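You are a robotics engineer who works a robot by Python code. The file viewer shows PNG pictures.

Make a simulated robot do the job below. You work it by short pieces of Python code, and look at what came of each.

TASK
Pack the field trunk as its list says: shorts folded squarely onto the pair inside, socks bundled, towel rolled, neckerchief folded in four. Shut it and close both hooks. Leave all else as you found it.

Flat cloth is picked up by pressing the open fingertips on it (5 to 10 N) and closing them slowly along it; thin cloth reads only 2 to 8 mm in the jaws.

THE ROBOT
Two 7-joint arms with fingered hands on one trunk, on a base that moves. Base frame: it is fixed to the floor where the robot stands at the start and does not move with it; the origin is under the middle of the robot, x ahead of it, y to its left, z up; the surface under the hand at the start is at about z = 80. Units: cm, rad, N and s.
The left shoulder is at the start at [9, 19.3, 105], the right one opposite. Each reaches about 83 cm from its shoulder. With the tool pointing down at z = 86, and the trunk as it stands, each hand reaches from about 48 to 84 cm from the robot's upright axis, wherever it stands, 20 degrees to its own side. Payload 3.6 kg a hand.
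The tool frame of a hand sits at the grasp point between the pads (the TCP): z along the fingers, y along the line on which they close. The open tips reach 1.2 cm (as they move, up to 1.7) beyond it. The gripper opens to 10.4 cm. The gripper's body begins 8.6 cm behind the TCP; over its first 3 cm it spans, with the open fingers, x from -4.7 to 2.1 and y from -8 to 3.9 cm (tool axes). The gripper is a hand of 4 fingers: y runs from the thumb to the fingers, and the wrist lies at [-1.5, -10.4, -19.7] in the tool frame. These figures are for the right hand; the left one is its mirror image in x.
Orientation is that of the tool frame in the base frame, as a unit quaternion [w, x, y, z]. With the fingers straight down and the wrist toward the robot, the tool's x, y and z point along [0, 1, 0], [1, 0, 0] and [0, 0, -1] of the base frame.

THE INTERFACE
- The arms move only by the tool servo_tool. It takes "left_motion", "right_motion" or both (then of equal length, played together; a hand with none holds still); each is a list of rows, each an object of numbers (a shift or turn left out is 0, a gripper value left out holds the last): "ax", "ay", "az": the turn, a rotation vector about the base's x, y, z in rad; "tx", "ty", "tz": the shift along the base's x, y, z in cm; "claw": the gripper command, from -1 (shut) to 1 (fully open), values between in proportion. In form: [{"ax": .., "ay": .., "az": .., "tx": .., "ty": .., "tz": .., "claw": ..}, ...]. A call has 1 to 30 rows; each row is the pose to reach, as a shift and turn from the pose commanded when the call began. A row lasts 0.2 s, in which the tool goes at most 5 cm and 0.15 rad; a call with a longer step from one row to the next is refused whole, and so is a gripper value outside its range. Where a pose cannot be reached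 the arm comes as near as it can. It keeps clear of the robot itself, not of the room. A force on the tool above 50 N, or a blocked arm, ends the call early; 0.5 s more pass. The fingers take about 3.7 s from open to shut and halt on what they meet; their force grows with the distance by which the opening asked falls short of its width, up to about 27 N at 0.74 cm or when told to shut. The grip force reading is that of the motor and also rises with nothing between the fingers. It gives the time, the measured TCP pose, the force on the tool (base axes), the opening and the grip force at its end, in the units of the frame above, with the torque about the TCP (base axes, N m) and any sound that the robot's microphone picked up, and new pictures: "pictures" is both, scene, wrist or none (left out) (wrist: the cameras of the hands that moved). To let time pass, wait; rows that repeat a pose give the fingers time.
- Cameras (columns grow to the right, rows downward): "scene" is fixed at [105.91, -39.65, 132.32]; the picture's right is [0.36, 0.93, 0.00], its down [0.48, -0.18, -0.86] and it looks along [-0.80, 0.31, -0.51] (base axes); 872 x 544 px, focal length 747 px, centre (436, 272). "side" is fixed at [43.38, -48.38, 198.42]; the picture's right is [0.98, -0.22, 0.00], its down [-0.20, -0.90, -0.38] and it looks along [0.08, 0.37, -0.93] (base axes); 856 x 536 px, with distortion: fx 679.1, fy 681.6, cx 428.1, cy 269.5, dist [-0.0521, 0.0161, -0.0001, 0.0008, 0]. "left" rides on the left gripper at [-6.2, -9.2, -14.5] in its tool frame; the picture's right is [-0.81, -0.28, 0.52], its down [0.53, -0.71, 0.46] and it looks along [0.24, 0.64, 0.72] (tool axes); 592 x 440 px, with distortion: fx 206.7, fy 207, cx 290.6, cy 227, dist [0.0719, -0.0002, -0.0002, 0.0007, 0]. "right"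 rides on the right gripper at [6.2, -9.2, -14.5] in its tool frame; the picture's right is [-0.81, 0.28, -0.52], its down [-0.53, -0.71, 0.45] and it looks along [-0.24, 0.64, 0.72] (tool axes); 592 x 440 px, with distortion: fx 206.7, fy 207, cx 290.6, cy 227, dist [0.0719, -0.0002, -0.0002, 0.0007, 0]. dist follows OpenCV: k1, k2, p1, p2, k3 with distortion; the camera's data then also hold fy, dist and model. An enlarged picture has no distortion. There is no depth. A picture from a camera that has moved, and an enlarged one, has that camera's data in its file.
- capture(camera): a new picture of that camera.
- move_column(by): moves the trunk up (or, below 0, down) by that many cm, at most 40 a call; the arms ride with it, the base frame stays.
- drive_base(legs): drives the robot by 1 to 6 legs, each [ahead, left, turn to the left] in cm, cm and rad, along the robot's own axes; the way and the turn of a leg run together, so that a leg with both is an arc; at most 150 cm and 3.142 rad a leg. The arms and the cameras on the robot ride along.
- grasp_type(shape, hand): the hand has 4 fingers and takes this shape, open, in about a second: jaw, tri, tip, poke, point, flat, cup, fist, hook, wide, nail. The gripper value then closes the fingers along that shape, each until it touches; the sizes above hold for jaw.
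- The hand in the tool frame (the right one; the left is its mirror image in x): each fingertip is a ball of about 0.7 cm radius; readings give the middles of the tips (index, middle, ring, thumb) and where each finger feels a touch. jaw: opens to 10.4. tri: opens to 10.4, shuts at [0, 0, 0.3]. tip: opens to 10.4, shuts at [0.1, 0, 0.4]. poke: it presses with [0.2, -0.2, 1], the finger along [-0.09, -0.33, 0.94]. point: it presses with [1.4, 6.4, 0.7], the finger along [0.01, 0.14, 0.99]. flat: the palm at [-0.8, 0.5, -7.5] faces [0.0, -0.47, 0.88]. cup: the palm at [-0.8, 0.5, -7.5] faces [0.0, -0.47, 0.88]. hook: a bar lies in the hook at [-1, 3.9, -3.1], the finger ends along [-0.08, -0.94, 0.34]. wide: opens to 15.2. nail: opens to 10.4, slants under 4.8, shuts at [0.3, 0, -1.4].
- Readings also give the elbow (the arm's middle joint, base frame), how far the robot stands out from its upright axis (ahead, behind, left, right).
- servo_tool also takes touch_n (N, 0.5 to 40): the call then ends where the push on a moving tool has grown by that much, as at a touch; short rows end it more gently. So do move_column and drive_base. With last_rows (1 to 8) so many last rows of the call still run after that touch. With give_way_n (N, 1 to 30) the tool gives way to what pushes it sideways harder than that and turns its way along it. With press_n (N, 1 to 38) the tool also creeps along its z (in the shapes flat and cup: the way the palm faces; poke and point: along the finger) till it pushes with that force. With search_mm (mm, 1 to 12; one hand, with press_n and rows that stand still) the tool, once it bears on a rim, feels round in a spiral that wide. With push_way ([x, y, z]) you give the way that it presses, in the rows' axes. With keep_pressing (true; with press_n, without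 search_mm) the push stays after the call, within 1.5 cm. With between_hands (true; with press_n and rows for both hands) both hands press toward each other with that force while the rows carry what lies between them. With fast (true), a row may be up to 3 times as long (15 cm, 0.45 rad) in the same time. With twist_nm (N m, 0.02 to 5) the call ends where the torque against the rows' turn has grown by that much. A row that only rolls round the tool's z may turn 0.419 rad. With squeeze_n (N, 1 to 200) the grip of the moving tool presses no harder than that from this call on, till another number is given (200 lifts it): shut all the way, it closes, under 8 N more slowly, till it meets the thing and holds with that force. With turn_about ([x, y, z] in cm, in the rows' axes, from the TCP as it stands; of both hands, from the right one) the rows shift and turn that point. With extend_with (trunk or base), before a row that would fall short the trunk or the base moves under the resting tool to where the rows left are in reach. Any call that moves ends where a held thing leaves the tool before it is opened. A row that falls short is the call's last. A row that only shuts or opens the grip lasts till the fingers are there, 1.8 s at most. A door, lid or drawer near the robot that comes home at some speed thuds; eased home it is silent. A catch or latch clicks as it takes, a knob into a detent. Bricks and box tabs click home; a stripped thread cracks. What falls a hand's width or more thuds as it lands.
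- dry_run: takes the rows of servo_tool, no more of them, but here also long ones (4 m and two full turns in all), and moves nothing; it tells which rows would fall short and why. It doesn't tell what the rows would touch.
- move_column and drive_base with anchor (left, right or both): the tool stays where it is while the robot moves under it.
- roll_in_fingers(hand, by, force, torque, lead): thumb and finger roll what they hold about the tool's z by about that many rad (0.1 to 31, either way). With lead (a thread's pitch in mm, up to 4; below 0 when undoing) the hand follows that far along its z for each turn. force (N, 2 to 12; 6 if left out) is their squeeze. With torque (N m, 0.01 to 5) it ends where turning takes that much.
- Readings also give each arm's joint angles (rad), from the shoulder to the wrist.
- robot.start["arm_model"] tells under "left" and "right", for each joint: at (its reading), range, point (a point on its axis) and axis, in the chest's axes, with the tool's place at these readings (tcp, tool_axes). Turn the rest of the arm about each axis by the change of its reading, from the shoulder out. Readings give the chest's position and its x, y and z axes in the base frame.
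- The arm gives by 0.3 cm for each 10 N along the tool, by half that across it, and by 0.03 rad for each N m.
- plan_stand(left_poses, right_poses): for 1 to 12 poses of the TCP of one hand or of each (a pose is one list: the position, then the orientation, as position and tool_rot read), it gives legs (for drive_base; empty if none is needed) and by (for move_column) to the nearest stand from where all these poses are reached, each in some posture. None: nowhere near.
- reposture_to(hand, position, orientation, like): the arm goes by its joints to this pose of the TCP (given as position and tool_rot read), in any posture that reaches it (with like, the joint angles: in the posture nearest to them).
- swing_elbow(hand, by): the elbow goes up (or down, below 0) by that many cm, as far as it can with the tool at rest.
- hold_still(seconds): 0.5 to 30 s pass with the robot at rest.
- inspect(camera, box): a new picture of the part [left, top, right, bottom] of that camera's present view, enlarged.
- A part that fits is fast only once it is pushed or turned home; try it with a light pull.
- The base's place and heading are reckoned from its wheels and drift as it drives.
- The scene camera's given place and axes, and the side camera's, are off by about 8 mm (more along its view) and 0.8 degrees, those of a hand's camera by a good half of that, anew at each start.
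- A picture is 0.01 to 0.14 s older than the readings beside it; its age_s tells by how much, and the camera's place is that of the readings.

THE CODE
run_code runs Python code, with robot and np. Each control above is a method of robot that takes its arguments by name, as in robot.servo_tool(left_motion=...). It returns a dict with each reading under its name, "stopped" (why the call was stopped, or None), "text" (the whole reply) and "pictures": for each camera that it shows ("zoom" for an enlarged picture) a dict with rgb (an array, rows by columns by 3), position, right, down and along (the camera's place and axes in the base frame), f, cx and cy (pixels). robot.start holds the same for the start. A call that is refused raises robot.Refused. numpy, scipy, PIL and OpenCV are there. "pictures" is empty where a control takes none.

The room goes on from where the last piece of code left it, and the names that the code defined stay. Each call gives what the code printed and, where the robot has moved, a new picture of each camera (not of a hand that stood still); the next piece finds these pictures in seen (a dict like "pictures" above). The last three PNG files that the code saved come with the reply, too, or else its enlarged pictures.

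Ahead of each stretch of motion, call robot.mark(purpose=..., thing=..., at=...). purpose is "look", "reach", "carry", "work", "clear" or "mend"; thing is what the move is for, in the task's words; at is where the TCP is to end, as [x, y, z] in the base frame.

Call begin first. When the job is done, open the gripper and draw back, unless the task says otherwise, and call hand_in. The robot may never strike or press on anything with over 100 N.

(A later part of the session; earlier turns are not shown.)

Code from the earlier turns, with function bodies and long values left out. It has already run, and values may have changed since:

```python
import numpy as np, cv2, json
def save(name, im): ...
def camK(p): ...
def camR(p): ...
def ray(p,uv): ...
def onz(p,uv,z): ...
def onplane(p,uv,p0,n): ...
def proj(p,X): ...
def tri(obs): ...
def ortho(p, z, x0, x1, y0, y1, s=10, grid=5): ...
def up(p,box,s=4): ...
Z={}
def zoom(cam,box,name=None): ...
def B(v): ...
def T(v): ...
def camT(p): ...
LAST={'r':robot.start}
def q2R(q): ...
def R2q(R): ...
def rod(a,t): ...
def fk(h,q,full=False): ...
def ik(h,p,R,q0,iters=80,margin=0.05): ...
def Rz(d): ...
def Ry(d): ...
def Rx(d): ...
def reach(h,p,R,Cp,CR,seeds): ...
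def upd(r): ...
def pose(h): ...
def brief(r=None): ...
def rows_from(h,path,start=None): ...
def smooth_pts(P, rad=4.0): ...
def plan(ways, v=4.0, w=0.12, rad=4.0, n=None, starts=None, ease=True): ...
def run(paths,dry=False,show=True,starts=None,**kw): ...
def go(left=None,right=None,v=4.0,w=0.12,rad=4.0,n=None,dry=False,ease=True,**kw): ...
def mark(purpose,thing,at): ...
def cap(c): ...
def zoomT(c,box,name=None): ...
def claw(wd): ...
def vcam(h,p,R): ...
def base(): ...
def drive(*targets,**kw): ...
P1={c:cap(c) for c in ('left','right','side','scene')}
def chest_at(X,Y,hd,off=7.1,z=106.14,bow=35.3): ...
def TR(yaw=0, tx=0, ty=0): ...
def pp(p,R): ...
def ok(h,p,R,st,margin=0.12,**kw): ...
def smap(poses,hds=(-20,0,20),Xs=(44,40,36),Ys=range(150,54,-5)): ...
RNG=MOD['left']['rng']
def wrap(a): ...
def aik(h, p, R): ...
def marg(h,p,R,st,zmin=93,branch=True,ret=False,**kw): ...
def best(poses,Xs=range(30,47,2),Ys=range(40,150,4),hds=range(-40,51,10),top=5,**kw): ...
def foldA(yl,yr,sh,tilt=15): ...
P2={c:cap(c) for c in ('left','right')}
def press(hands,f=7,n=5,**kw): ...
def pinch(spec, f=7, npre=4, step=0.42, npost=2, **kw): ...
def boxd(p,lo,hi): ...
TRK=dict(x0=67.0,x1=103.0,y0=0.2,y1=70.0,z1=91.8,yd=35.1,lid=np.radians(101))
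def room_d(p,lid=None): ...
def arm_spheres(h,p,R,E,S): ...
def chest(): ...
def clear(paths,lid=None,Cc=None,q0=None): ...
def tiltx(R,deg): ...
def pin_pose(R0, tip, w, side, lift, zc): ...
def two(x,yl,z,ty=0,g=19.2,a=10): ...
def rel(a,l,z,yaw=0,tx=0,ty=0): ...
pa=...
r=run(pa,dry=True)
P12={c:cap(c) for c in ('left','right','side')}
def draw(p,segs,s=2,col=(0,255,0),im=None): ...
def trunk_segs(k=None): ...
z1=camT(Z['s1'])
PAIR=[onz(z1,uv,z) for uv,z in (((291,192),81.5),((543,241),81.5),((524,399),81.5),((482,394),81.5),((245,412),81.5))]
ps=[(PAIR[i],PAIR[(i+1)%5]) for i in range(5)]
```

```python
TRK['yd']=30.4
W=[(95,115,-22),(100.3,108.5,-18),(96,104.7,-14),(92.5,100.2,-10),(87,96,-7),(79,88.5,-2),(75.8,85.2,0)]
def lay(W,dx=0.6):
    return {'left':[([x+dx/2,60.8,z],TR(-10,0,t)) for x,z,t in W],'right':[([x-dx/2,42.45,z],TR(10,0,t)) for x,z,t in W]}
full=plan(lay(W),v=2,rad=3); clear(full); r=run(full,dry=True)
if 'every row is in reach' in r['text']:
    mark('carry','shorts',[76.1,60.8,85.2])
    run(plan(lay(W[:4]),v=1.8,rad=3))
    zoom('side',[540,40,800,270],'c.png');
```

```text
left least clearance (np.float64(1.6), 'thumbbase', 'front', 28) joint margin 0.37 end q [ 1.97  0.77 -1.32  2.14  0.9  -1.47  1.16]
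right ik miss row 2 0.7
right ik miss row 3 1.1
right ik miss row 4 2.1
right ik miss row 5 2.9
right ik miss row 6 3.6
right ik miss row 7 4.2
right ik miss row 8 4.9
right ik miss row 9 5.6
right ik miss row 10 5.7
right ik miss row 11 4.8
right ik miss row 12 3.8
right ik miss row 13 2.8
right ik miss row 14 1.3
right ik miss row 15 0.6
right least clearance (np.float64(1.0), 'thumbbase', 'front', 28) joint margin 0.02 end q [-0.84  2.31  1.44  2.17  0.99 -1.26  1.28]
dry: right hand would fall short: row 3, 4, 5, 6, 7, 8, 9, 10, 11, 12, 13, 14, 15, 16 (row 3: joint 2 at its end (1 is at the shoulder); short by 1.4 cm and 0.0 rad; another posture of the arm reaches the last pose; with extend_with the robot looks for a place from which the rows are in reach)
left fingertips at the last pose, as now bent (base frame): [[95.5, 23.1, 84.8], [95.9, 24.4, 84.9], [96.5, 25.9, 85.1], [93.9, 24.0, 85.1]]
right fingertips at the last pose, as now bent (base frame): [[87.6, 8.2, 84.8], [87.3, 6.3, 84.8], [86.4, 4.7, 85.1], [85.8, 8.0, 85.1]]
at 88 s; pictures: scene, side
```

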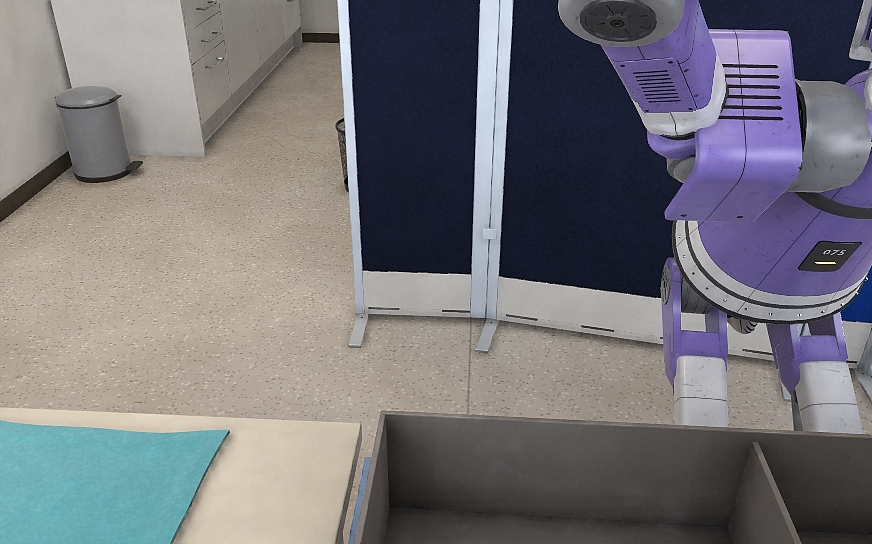

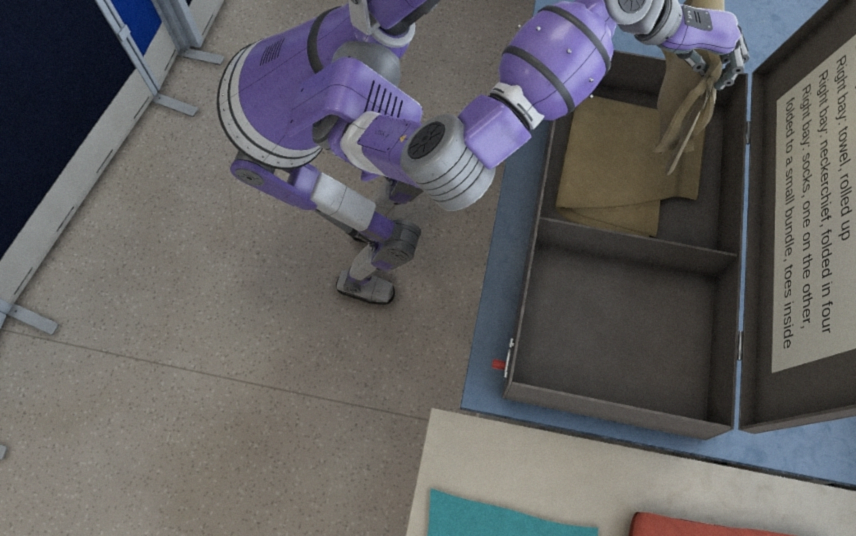

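```python
def marg2(h,p,R,st,hi=True,**kw):
    Cp,CR=chest_at(*st,**kw); Q,E=aik(h,CR.T@(np.array(p,float)-Cp),CR.T@R)
    if Q is None: return -1
    m=np.minimum(Q-RNG[:,0],RNG[:,1]-Q); m[:,3]=np.minimum(m[:,3],Q[:,3]-0.35); m=m.min(1)
    Ew=E@CR.T+Cp
    m[(Q[:,5]>0)|((Q[:,1]>np.pi/2)!=hi)|(Ew[:,2]<99)]=-1
    return round(float(m.max()),2)
for st in ((23.8,52.8,-0.4),(27,52.8,-0.4),(27,58,-0.4),(24,60,-0.4),(26,56,5)):
    for tl in (0,-15,-25):
        print(st,tl,[marg2('right',[x-.3,42.45,z],TR(10,0,t+tl*min(1,(z-85)/20)),st) for x,z,t in W],[marg2('left',[x+.3,60.8,z],TR(-10,0,t+tl*min(1,(z-85)/20)),st,False) for x,z,t in W])
```

```text
(23.8, 52.8, -0.4) 0 [-0.09, -0.22, -0.09, -0.0, 0.11, 0.23, 0.26] [0.59, 0.58, 0.68, 0.67, 0.68, 0.49, 0.39]
(23.8, 52.8, -0.4) -15 [0.03, -0.06, 0.03, 0.08, 0.16, 0.24, 0.26] [0.72, 0.79, 0.79, 0.75, 0.68, 0.46, 0.39]
(23.8, 52.8, -0.4) -25 [0.09, 0.0, 0.09, 0.12, 0.19, 0.25, 0.26] [0.81, 0.85, 0.87, 0.78, 0.61, 0.43, 0.38]
(27, 52.8, -0.4) 0 [-0.02, -0.11, -0.01, 0.07, 0.16, 0.27, 0.23] [0.54, 0.67, 0.65, 0.65, 0.63, 0.37, 0.26]
(27, 52.8, -0.4) -15 [0.09, 0.01, 0.1, 0.14, 0.21, 0.28, 0.23] [0.66, 0.79, 0.75, 0.71, 0.55, 0.33, 0.26]
(27, 52.8, -0.4) -25 [0.14, 0.07, 0.15, 0.18, 0.23, 0.28, 0.23] [0.73, 0.88, 0.72, 0.63, 0.47, 0.31, 0.26]
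(27, 58, -0.4) 0 [0.09, -0.0, 0.11, 0.19, 0.3, 0.32, 0.21] [0.54, 0.63, 0.64, 0.63, 0.6, 0.43, 0.33]
(27, 58, -0.4) -15 [0.22, 0.13, 0.23, 0.27, 0.36, 0.28, 0.21] [0.63, 0.75, 0.72, 0.67, 0.61, 0.4, 0.33]
(27, 58, -0.4) -25 [0.28, 0.19, 0.28, 0.32, 0.39, 0.26, 0.21] [0.7, 0.8, 0.76, 0.69, 0.54, 0.37, 0.33]
(24, 60, -0.4) 0 [0.06, -0.07, 0.07, 0.16, 0.29, 0.43, 0.33] [0.57, 0.45, 0.63, 0.66, 0.64, 0.58, 0.48]
(24, 60, -0.4) -15 [0.2, 0.09, 0.2, 0.26, 0.35, 0.4, 0.33] [0.68, 0.65, 0.74, 0.71, 0.67, 0.54, 0.47]
(24, 60, -0.4) -25 [0.26, 0.16, 0.26, 0.31, 0.38, 0.38, 0.33] [0.73, 0.72, 0.79, 0.73, 0.67, 0.52, 0.47]
(26, 56, 5) 0 [0.17, 0.08, 0.19, 0.27, 0.38, 0.29, 0.18] [0.57, 0.52, 0.64, 0.66, 0.65, 0.52, 0.42]
(26, 56, 5) -15 [0.29, 0.22, 0.31, 0.35, 0.43, 0.25, 0.18] [0.68, 0.66, 0.74, 0.72, 0.68, 0.49, 0.42]
(26, 56, 5) -25 [0.35, 0.28, 0.36, 0.4, 0.39, 0.23, 0.18] [0.74, 0.72, 0.79, 0.75, 0.63, 0.46, 0.42]
at 88 s; pictures: none, as the robot has not moved
```

```python
W=[(93.5,115,-42),(99,108.3,-48),(95,104.5,-41),(91.8,100.2,-33),(86.8,96,-21),(79,88.5,-4),(75.8,85.2,0)]
full=plan(lay(W),v=2,rad=3); clear(full); r=run(full,dry=True)
if 'every row is in reach' in r['text']:
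    mark('carry','shorts',[76.1,60.8,85.2])
    run(plan(lay(W[:4]),v=1.8,w=0.1,rad=3))
    zoom('side',[540,40,800,270],'c.png');
```

```text
left least clearance (np.float64(1.6), 'thumbbase', 'front', 27) joint margin 0.37 end q [ 1.98  0.77 -1.33  2.14  0.9  -1.47  1.16]
right least clearance (np.float64(1.0), 'thumbbase', 'front', 27) joint margin 0.02 end q [-0.56  2.37  1.1   2.17  1.04 -1.07  1.41]
dry: every row is in reach
left fingertips at the last pose, as now bent (base frame): [[95.5, 23.1, 84.8], [95.9, 24.4, 84.9], [96.5, 25.9, 85.1], [93.9, 24.0, 85.1]]
right fingertips at the last pose, as now bent (base frame): [[87.6, 8.2, 84.8], [87.3, 6.3, 84.8], [86.4, 4.7, 85.1], [85.8, 8.0, 85.1]]
L T [ 92.16  60.89 100.18] y [ 0.82 -0.18  0.54] z [ 0.55 -0.   -0.83] F [-0.46 -0.43 -0.5 ] w 0.48 ff 26.9 q [ 2.12  0.67 -1.28  1.84  0.51 -1.2   1.03]
R T [ 91.5   42.55 100.19] y [0.82 0.18 0.54] z [ 0.55 -0.   -0.84] F [ 0.49 -0.11 -0.7 ] w 0.6 ff 27.7 q [-0.5   2.45  1.19  1.87  0.62 -0.95  1.43]
t 92.1 base T [23.78 52.85] hd -0.4 chest [ 31.33  52.61 106.23] bow 35.3 col [-27.8, 25.8]
   > left joints allow a turn about the tool's z of: [2.618, -2.443]
   > right joints allow a turn about the tool's z of: [0.524, -0.698]
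at 93 s; pictures: scene, right, left, side, c.png
```

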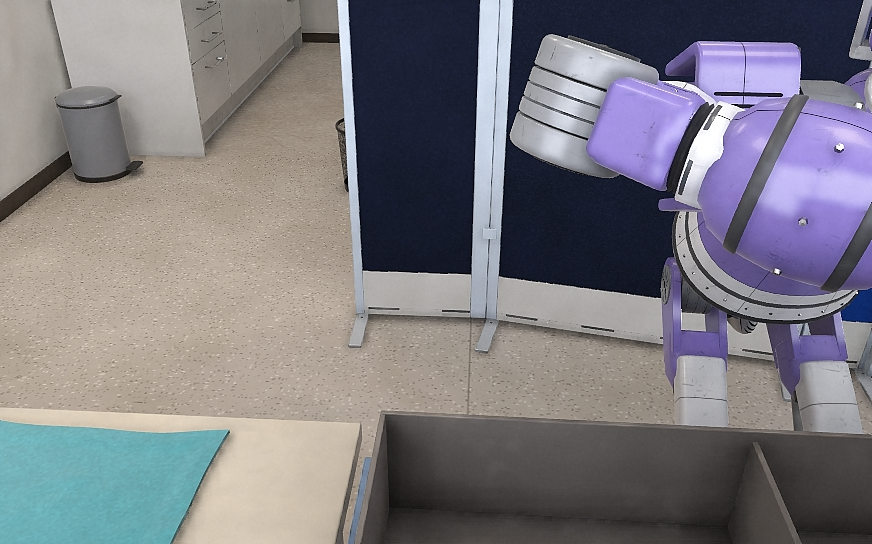

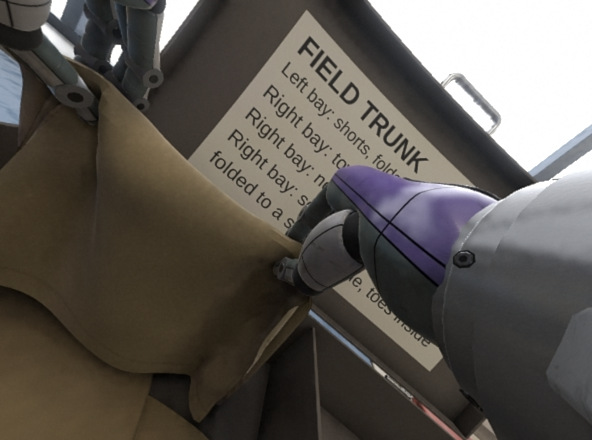

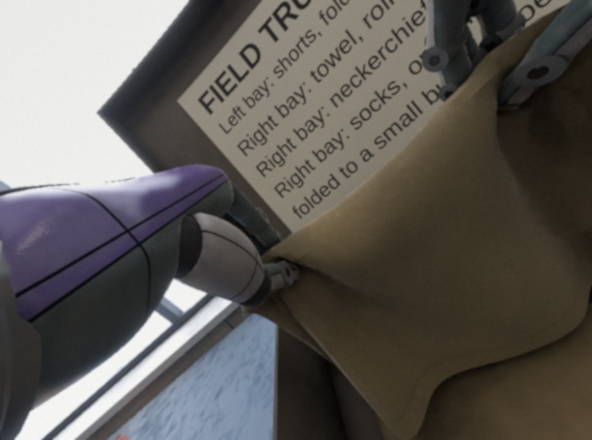

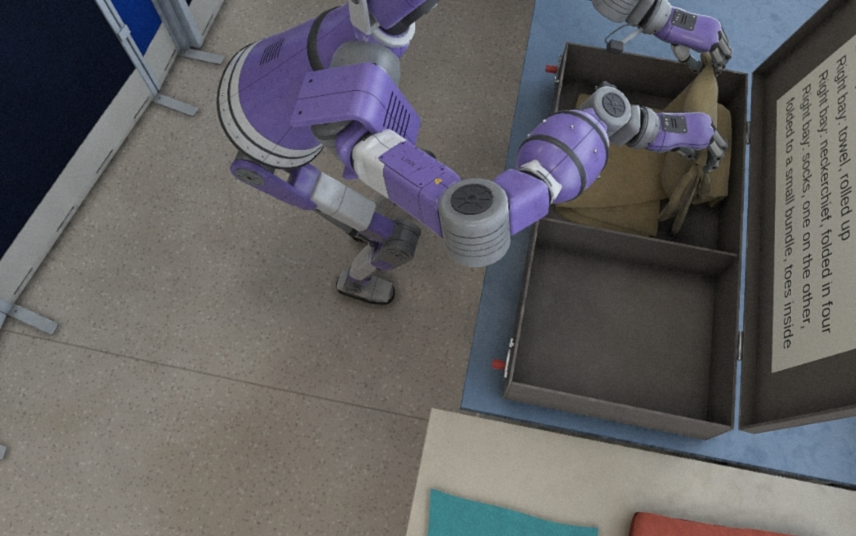

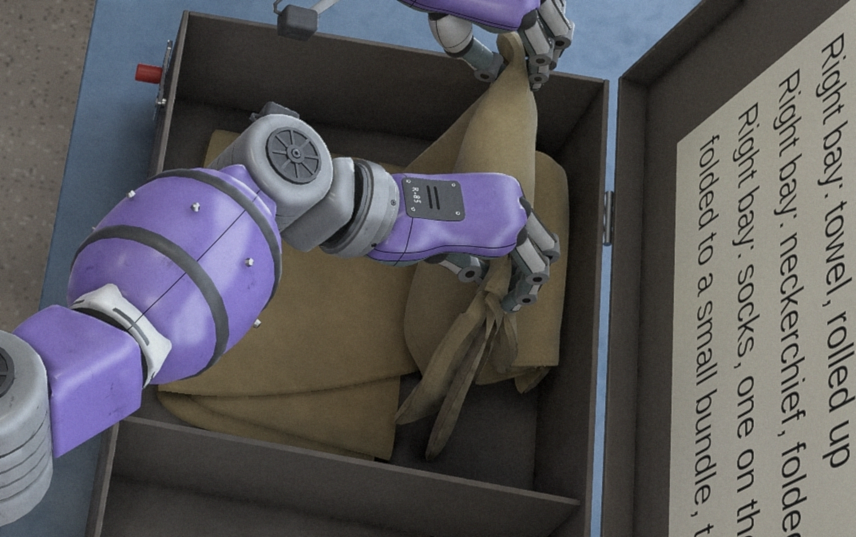

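```python
Z['s3']=zoomT('side',[650,140,750,245],'a.png'); Z['s4']=zoomT('side',[660,45,750,150],'b.png'); zoom('left',[240,280,440,440],'c.png');
```

```text
at 93 s; pictures: a.png, b.png, c.png
```

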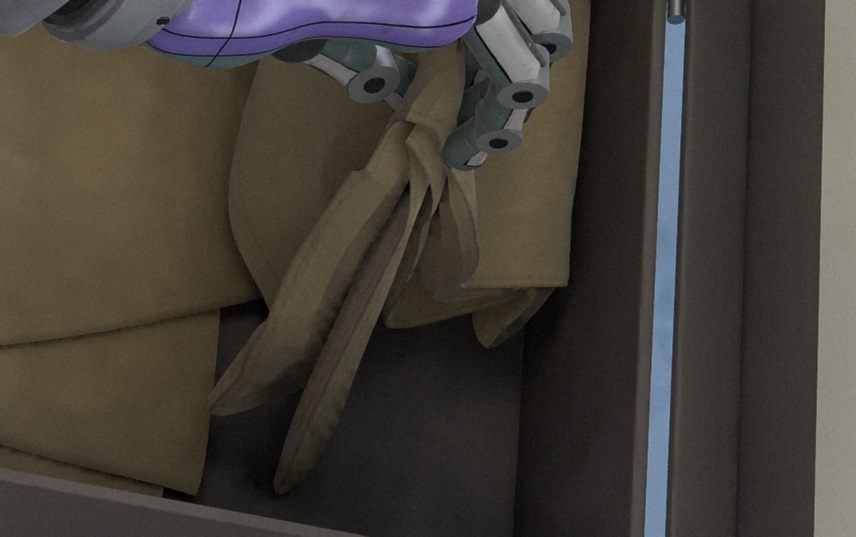

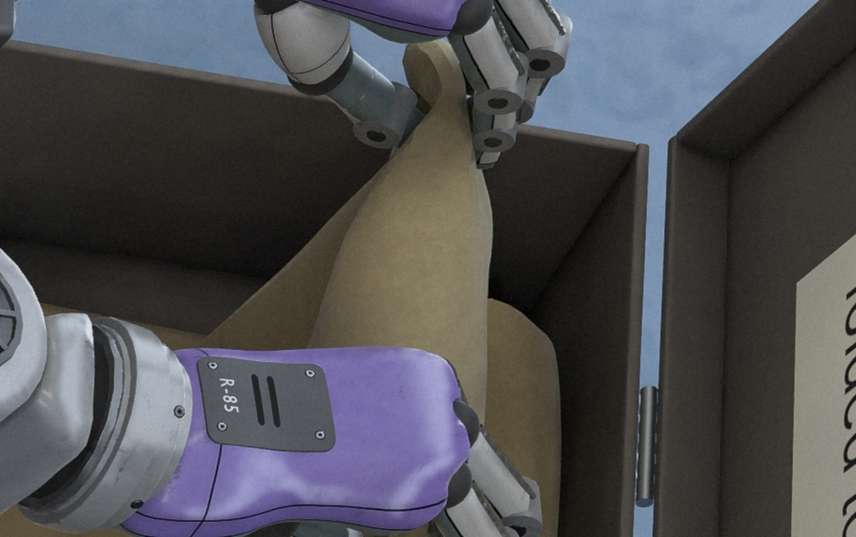

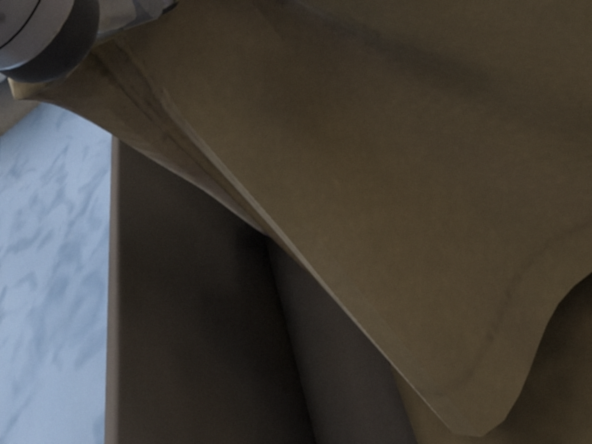

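```python
P13={c:cap(c) for c in ('left','right','side')}
pL,_=pose('left')
for uv in ((405,438),(432,378),(500,360),(570,340)):
    o,v=ray(P13['left'],uv)
    print(uv,[ (np.round(onz(P13['left'],uv,z),1).tolist(),round(float(np.linalg.norm(onz(P13['left'],uv,z)-pL)),1)) for z in (82.3,84,86)])
for uv in ((0,288),(60,325),(130,371),(190,377),(199,420)):
    print('r',uv,[np.round(onz(P13['right'],uv,z),1).tolist() for z in (82.3,84,86)])
print(onz(Z['s4'],(210,335),84),onz(Z['s4'],(210,335),88))
save('a.png',ortho(P13['left'],82.5,65,110,25,75,s=14,grid=5)); save('b.png',ortho(P13['right'],82.5,65,110,25,75,s=14,grid=5))
```

```text
(405, 438) [([89.1, 63.4, 82.3], 18.3), ([88.2, 62.9, 84.0], 16.8), ([87.1, 62.4, 86.0], 15.1)]
(432, 378) [([91.5, 58.3, 82.3], 18.1), ([90.4, 58.2, 84.0], 16.5), ([89.1, 58.0, 86.0], 14.8)]
(500, 360) [([90.1, 52.8, 82.3], 19.7), ([89.1, 53.1, 84.0], 18.2), ([87.9, 53.4, 86.0], 16.6)]
(570, 340) [([89.2, 48.2, 82.3], 22.1), ([88.2, 48.8, 84.0], 20.6), ([87.1, 49.5, 86.0], 18.9)]
r (0, 288) [[91.0, 59.7, 82.3], [89.9, 58.8, 84.0], [88.6, 57.8, 86.0]]
r (60, 325) [[90.8, 54.3, 82.3], [89.8, 53.8, 84.0], [88.5, 53.2, 86.0]]
r (130, 371) [[90.6, 47.0, 82.3], [89.6, 47.0, 84.0], [88.3, 47.0, 86.0]]
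r (190, 377) [[93.0, 41.7, 82.3], [91.8, 42.0, 84.0], [90.3, 42.5, 86.0]]
r (199, 420) [[90.5, 38.8, 82.3], [89.4, 39.3, 84.0], [88.2, 40.0, 86.0]]
[89.49 63.6  84.  ] [88.44 60.47 88.  ]
at 93 s; pictures: a.png, b.png
```

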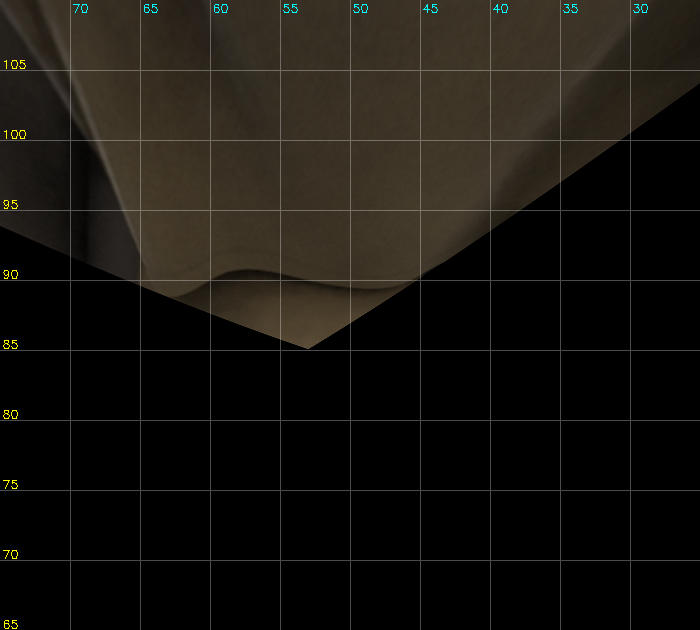

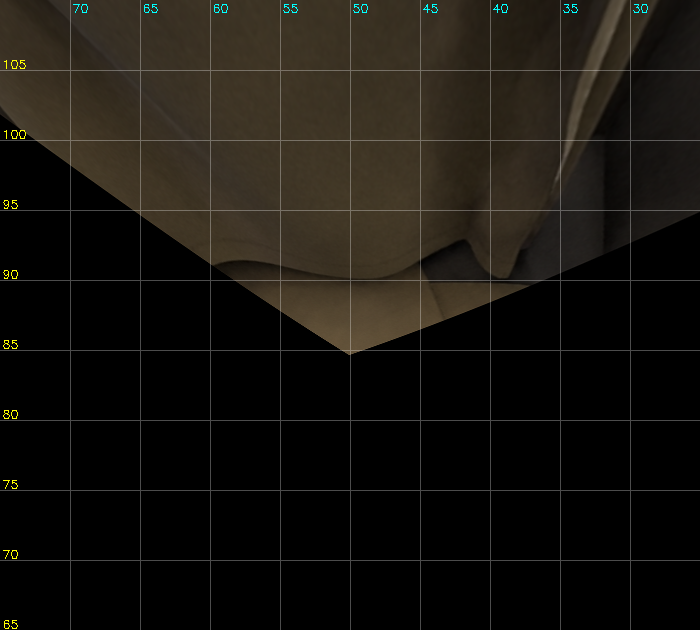

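```python
W2=[(92.8,99.0,-33),(87,98,-25),(81.5,95.5,-14),(77.3,91.2,-5),(75.8,87.2,0)]
pa=plan(lay(W2),v=1.6,w=0.1,rad=2.5); clear(pa); r=run(pa,dry=True)
if 'every row is in reach' in r['text']:
    run(pa)
    zoom('side',[540,40,800,270],'c.png');
```

```text
left least clearance (np.float64(2.4), 'thumbbase', 'front', 16) joint margin 0.37 end q [ 2.01  0.76 -1.3   2.14  0.95 -1.5   1.15]
right least clearance (np.float64(1.9), 'thumbbase', 'front', 16) joint margin 0.11 end q [-0.51  2.36  1.12  2.17  1.1  -1.08  1.38]
dry: every row is in reach
left fingertips at the last pose, as now bent (base frame): [[95.4, 23.0, 86.8], [95.8, 24.3, 86.9], [96.4, 25.8, 87.1], [93.9, 23.9, 87.1]]
right fingertips at the last pose, as now bent (base frame): [[87.5, 7.5, 86.8], [87.1, 6.0, 86.8], [86.3, 4.6, 87.2], [85.8, 7.7, 87.1]]
L T [75.99 60.88 87.18] y [ 0.99 -0.17 -0.01] z [-0.01 -0.   -1.  ] F [-0.12  0.27 -0.1 ] w 0.48 ff 27.2 q [ 2.    0.76 -1.29  2.14  0.95 -1.51  1.15]
R T [75.53 42.42 87.23] y [ 0.98  0.17 -0.01] z [-0.01 -0.   -1.  ] F [ 1.08  0.05 -0.7 ] w 0.53 ff 26.8 q [-0.51  2.36  1.12  2.17  1.11 -1.08  1.36]
t 96.5 base T [23.78 52.85] hd -0.4 chest [ 31.35  52.61 106.12] bow 35.4 col [-27.8, 25.8]
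   > left joints allow a turn about the tool's z of: [3.665, -2.443]
   > right joints allow a turn about the tool's z of: [0.698, -2.094]
at 97 s; pictures: scene, right, left, side, c.png
```

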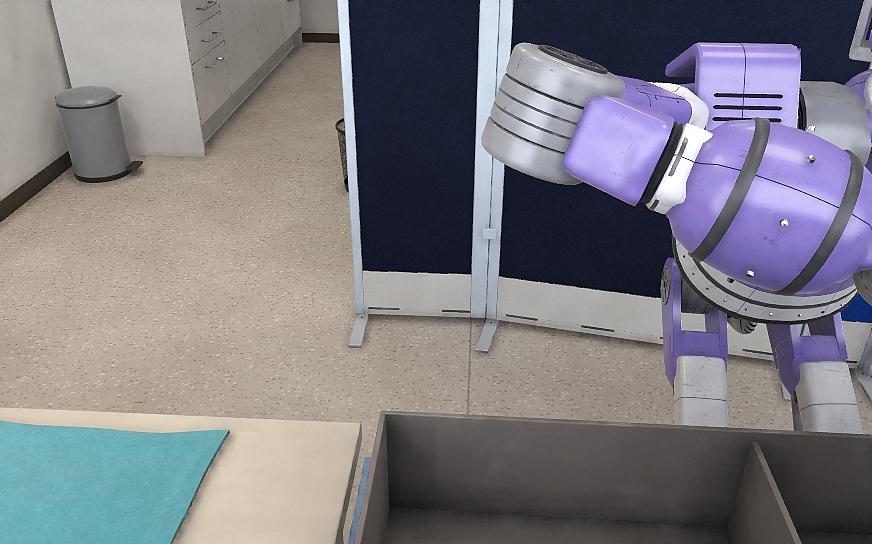

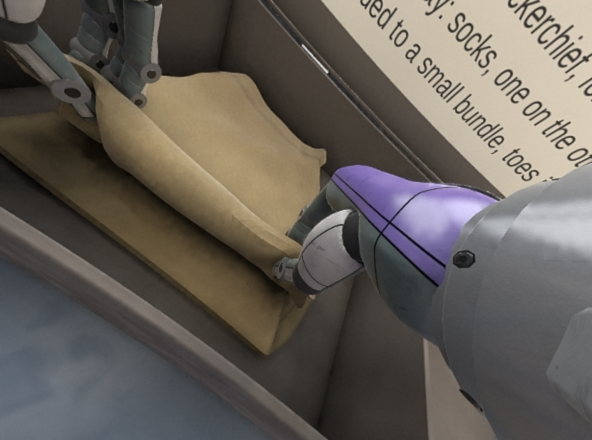

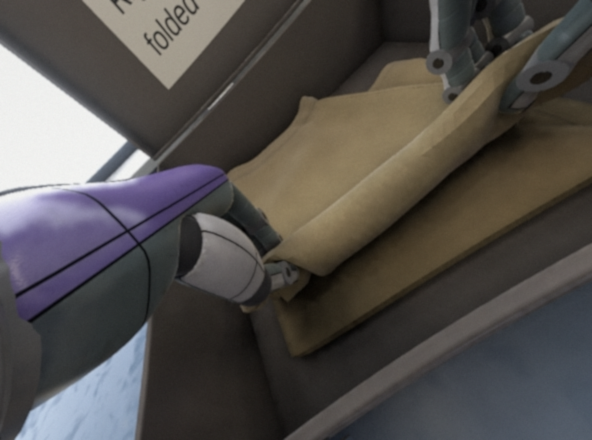

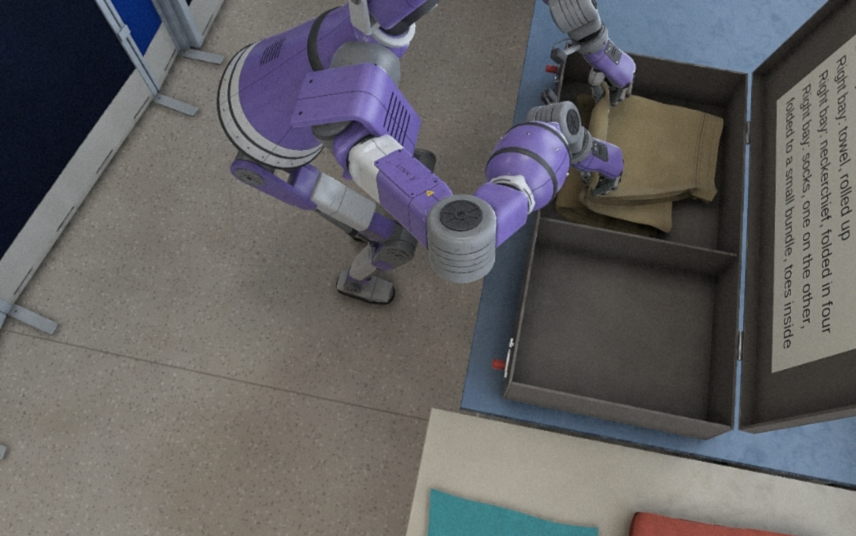

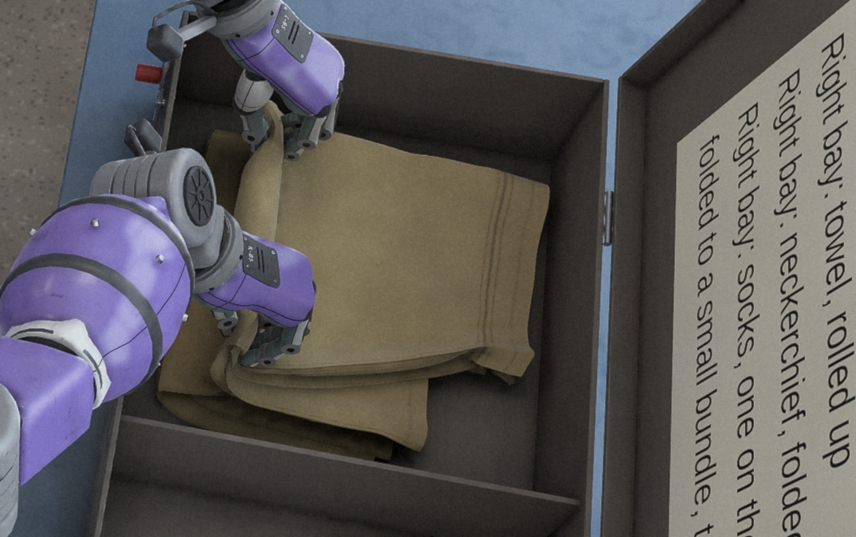

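```python
mark('carry','shorts',[74.5,60.8,85.8])
pa=plan(lay([(74.2,85.8,4)]),v=0.8,w=0.05); clear(pa); run(pa,touch_n=6)
if not LAST['r']['stopped']:
    mark('clear','shorts',[75,62,100])
    go(left=[(None,None,claw(3.6))],right=[(None,None,claw(3.6))],n=1,show=False)
    go(left=[([75,60.8,93],TR(-10,0,3)),([74,63,101],TR(-10))],right=[([74.4,42.45,93],TR(10,0,3)),([74,40,101],TR(10))],v=2.5)
    Z['s5']=zoomT('side',[540,40,800,270],'c.png');
```

```text
left least clearance (np.float64(0.9), 'thumbbase', 'front', 4) joint margin 0.36 end q [ 1.98  0.76 -1.29  2.15  0.99 -1.53  1.16]
right least clearance (np.float64(0.4), 'thumbbase', 'front', 4) joint margin 0.2 end q [-0.52  2.36  1.11  2.18  1.16 -1.08  1.36]
L T [74.57 60.74 85.79] y [ 0.98 -0.17 -0.07] z [-0.07  0.   -1.  ] F [0.46 0.43 0.3 ] w 0.48 ff 27.0 q [ 1.98  0.76 -1.29  2.14  0.99 -1.53  1.15]
R T [73.89 42.53 85.79] y [ 0.98  0.18 -0.06] z [-0.07  0.   -1.  ] F [ 1.15 -0.36  0.2 ] w 0.5 ff 27.2 q [-0.54  2.35  1.13  2.19  1.14 -1.09  1.36]
t 98.1 base T [23.78 52.85] hd -0.4 chest [ 31.34  52.62 106.16] bow 35.3 col [-27.8, 25.8]
   > left joints allow a turn about the tool's z of: [3.665, -2.443]
   > right joints allow a turn about the tool's z of: [0.698, -2.094]
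L T [ 74.02  62.98 101.04] y [ 0.99 -0.17  0.  ] z [ 0.  0. -1.] F [0.09 0.04 0.  ] w 3.65 ff 0.0 q [ 2.26  0.76 -1.09  2.09  1.28 -1.72  1.06]
R T [ 73.95  39.93 101.01] y [ 0.99  0.17 -0.01] z [-0.01  0.01 -1.  ] F [-0.08  0.18 -0.2 ] w 3.53 ff 0.0 q [-0.25  2.27  1.29  2.1   1.53 -1.25  1.08]
t 101.4 base T [23.78 52.85] hd -0.4 chest [ 31.32  52.62 106.21] bow 35.3 col [-27.8, 25.8]
   > left joints allow a turn about the tool's z of: [3.491, -2.443]
   > right joints allow a turn about the tool's z of: [0.873, -2.094]
at 101 s; pictures: scene, right, left, side, c.png
```

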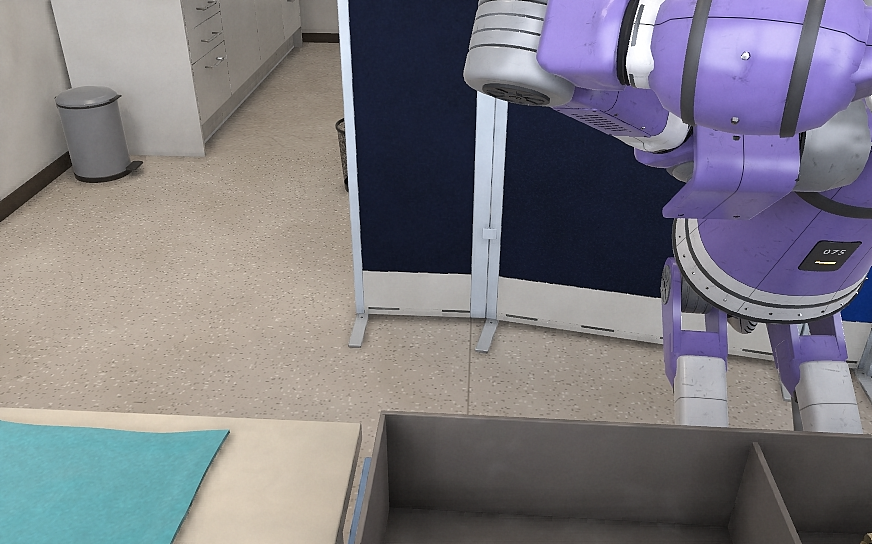

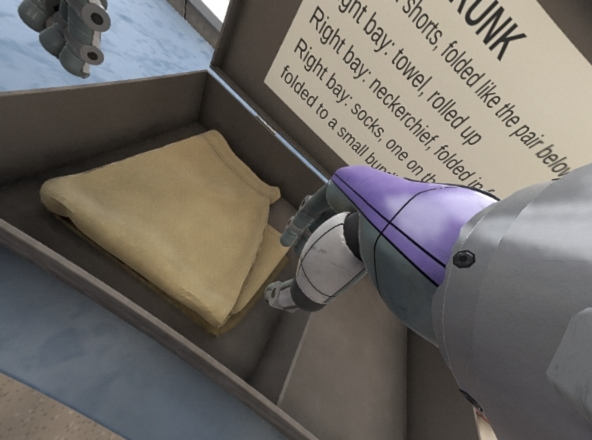

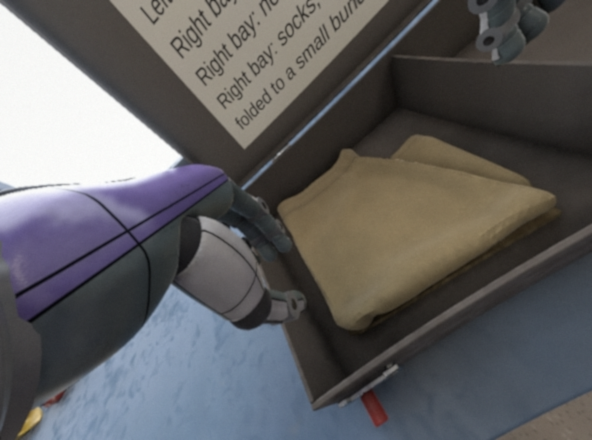

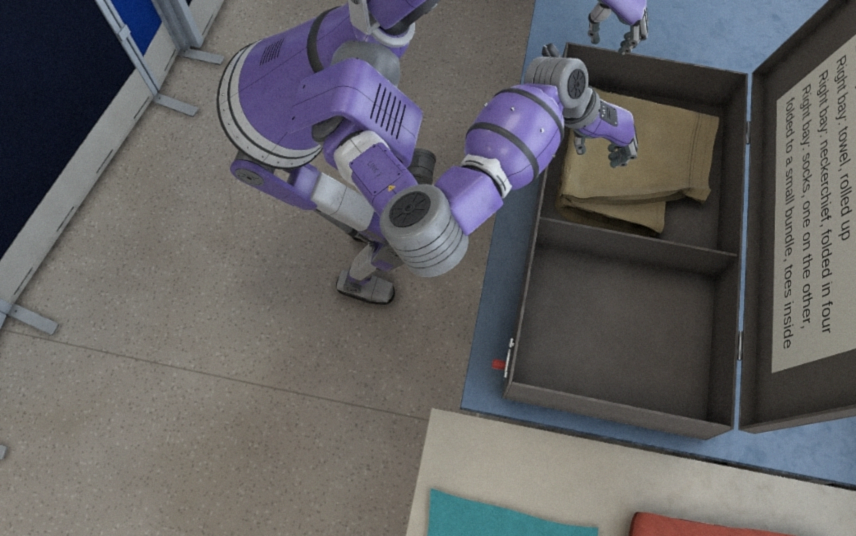

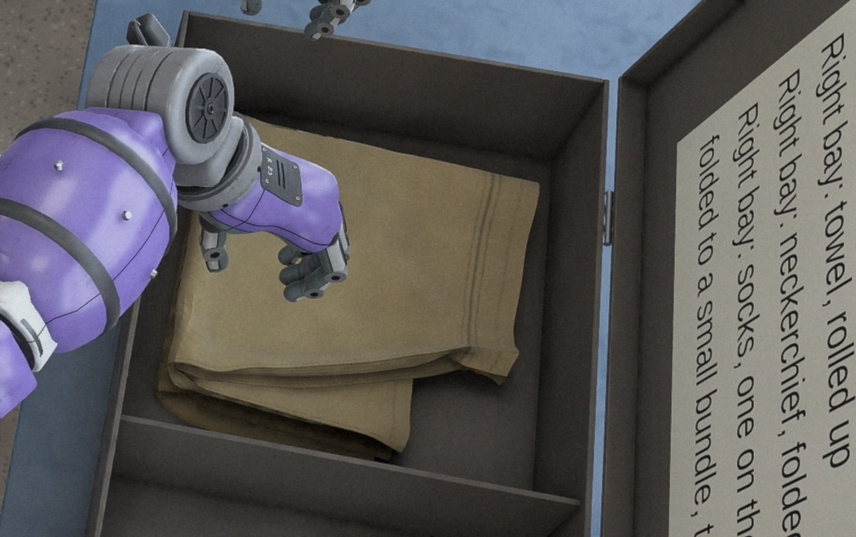

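```python
for uv in ((125,385),(105,433),(146,415),(163,354),(145,340)): print(uv,onz(P2['left'],uv,3))
for uv in ((210,335),(215,312),(145,332)): print(uv,onz(P2['left'],uv,47),onz(P2['left'],uv,65))
save('a.png',up(P2['left'],(20,280,300,440),3))
save('b.png',ortho(P2['right'],80.4,65,105,138,190,s=16,grid=5))
save('c.png',ortho(P2['left'],80.4,57,105,138,190,s=16,grid=5))
```

```text
(125, 385) [-14.59 354.64   3.  ]
(105, 433) [-41.08 349.15   3.  ]
(146, 415) [-18.66 310.66   3.  ]
(163, 354) [ 14.62 322.83   3.  ]
(145, 340) [ 16.94 358.42   3.  ]
(210, 335) [ 46.77 224.08  47.  ] [ 50.23 202.89  65.  ]
(215, 312) [ 56.78 226.6   47.  ] [ 57.98 204.83  65.  ]
(145, 332) [ 36.36 281.37  47.  ] [ 42.18 247.19  65.  ]
at 101 s; pictures: a.png, b.png, c.png
```

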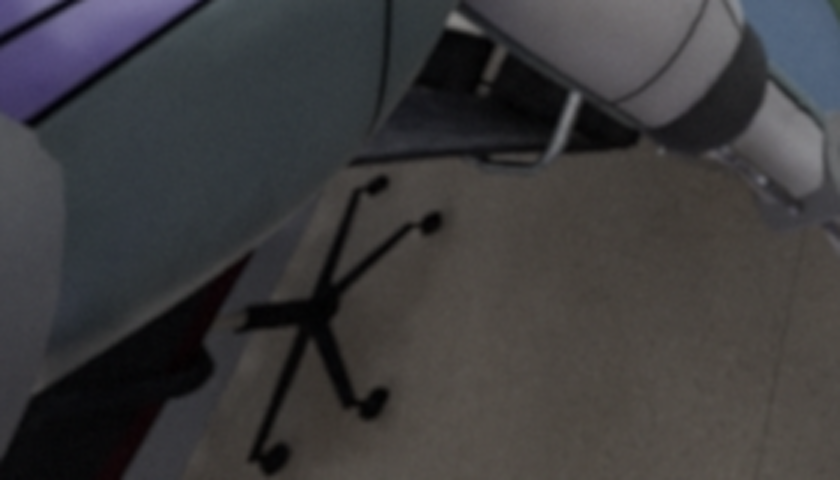

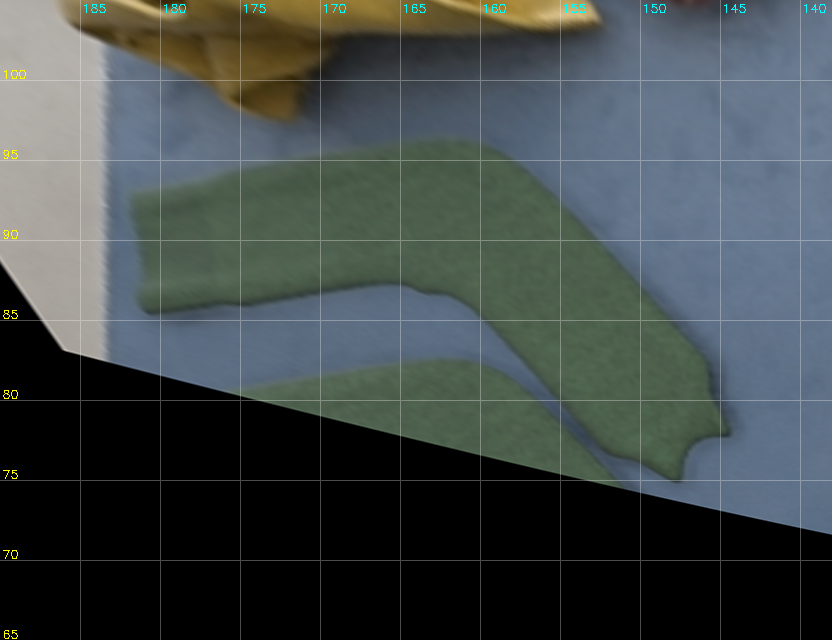

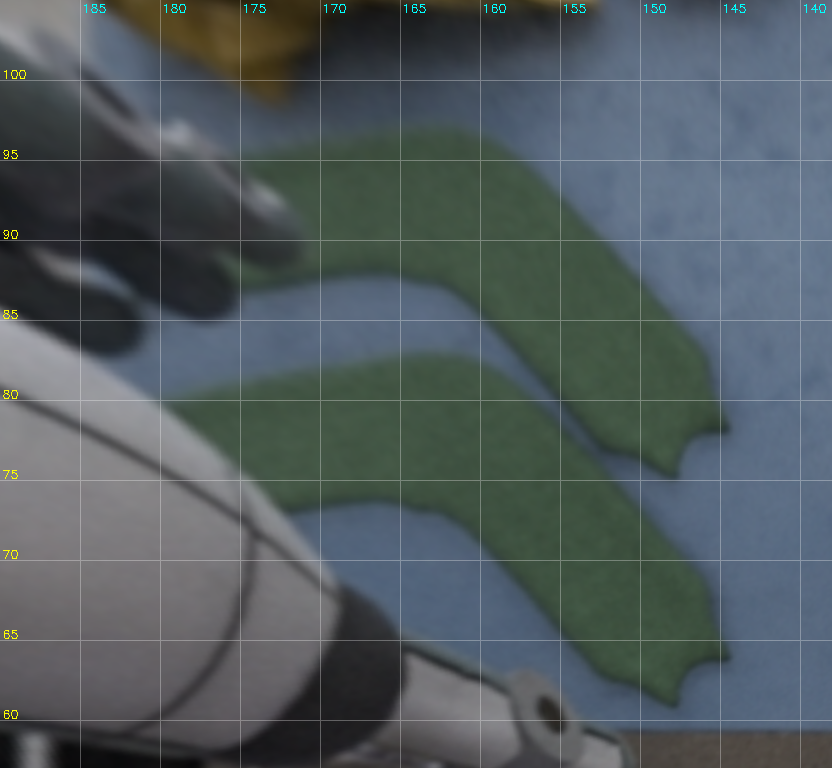

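```python
sock_poses=[('left',[90.3,175.5,81.5],TR(8)),('left',[76,175.3,82],TR(8)),('right',[80.2,149.8,81.5],TR(44)),('right',[66,149.6,82],TR(44)),
 ('right',[70.5,154,81.5],TR(44)),('right',[70,153.5,93],TR(44)),('right',[76,157,81.5],TR(72)),('right',[76,155,96],TR(72)),('right',[74,160,82],TR(95))]
res=[]
for X in range(12,32,2):
    for Y in range(140,172,3):
        for hd in (-10,0,10,20):
            m=min(marg2(h,p,R,(X,Y,hd),h=='right') for h,p,R in sock_poses); res.append((m,X,Y,hd))
res.sort(reverse=True); print(res[:12])
print([r for r in res if r[2]<=158][:6])
```

```text
[(0.29, 18, 170, 10), (0.25, 18, 167, 10), (0.23, 18, 164, 10), (0.22, 20, 170, 10), (0.21, 22, 170, 0), (0.2, 18, 161, 10), (0.2, 16, 164, 10), (0.18, 20, 167, 10), (0.16, 24, 170, 0), (0.16, 20, 170, 0), (0.16, 16, 161, 10), (0.15, 22, 170, 10)]
[(0.13, 20, 158, 10), (0.13, 18, 158, 10), (0.1, 20, 146, 20), (0.09, 20, 155, 10), (0.09, 16, 158, 10), (0.07, 22, 155, 10)]
at 101 s; pictures: none, as the robot has not moved
```

```python
def marg2(h,p,R,st,hi=False,zmin=93,ret=False,**kw):
    Cp,CR=chest_at(*st,**kw); Q,E=aik(h,CR.T@(np.array(p,float)-Cp),CR.T@R)
    if Q is None: return -1
    m=np.minimum(Q-RNG[:,0],RNG[:,1]-Q); m[:,3]=np.minimum(m[:,3],Q[:,3]-0.35); m=m.min(1)
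    Ew=E@CR.T+Cp; sg=1 if h=='left' else -1
    m[(Q[:,5]>0)|((Q[:,1]>np.pi/2)!=hi)|(Ew[:,2]<zmin)|((sg*E[:,1]<22)&(E[:,0]<20))]=-1
    if ret: return round(float(m.max()),2),Q[m.argmax()]
    return round(float(m.max()),2)
def best2(poses,Xs,Ys,hds,top=8,**kw):
    res=[]
    for X in Xs:
        for Y in Ys:
            for hd in hds:
                m=9
                for h,p,R in poses:
                    m=min(m,marg2(h,p,R,(X,Y,hd),**kw))
                    if m<0: break
                res.append((m,X,Y,hd))
    res.sort(reverse=True); return res[:top]
print(best2(sock_poses,range(12,32,2),range(140,172,3),(-10,0,10,20)))
print(best2(sock_poses,range(12,32,2),range(140,159,3),(0,)))
st=(23.78,52.85,-0.4)
print(marg2('right',[76,38,104],TR(30),st,ret=True))
```

```text
[(0.6, 16, 170, -10), (0.57, 16, 167, -10), (0.55, 16, 164, -10), (0.52, 16, 161, -10), (0.51, 18, 170, -10), (0.49, 18, 167, -10), (0.49, 16, 149, 0), (0.49, 14, 158, 0)]
[(0.49, 16, 149, 0), (0.49, 14, 158, 0), (0.49, 14, 155, 0), (0.48, 14, 152, 0), (0.46, 18, 146, 0), (0.45, 16, 152, 0), (0.44, 14, 149, 0), (0.43, 16, 155, 0)]
(0.54, array([ 2.43,  0.92, -1.26,  1.88,  1.58, -1.43,  0.49]))
at 101 s; pictures: none, as the robot has not moved
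```

```python
mark('reach','socks',[66,167,101])
drive((16,157,0))
P14={c:cap(c) for c in ('left','right')}
save('b.png',ortho(P14['right'],80.4,55,105,135,190,s=14,grid=5))
save('c.png',ortho(P14['left'],80.4,55,105,135,190,s=14,grid=5))
```

```text
legs [[-8.151, 104.118, 0.007]]
L T [ 66.02 167.55 101.02] y [ 0.99 -0.17  0.  ] z [ 0.  0. -1.] F [0.1  0.26 0.  ] w 3.65 ff 0.1 q [ 2.26  0.76 -1.09  2.09  1.28 -1.72  1.06]
R T [ 66.11 144.56 100.95] y [0.98 0.17 0.  ] z [ 0.  0. -1.] F [ 0.02 -0.54 -0.3 ] w 3.53 ff 0.1 q [-0.25  2.27  1.29  2.1   1.52 -1.24  1.09]
t 110.8 base T [ 15.91 157.01] hd -0.1 chest [ 23.38 157.05 106.21] bow 35.3 col [-27.9, 25.7]
at 111 s; pictures: scene, right, left, side, b.png, c.png
```

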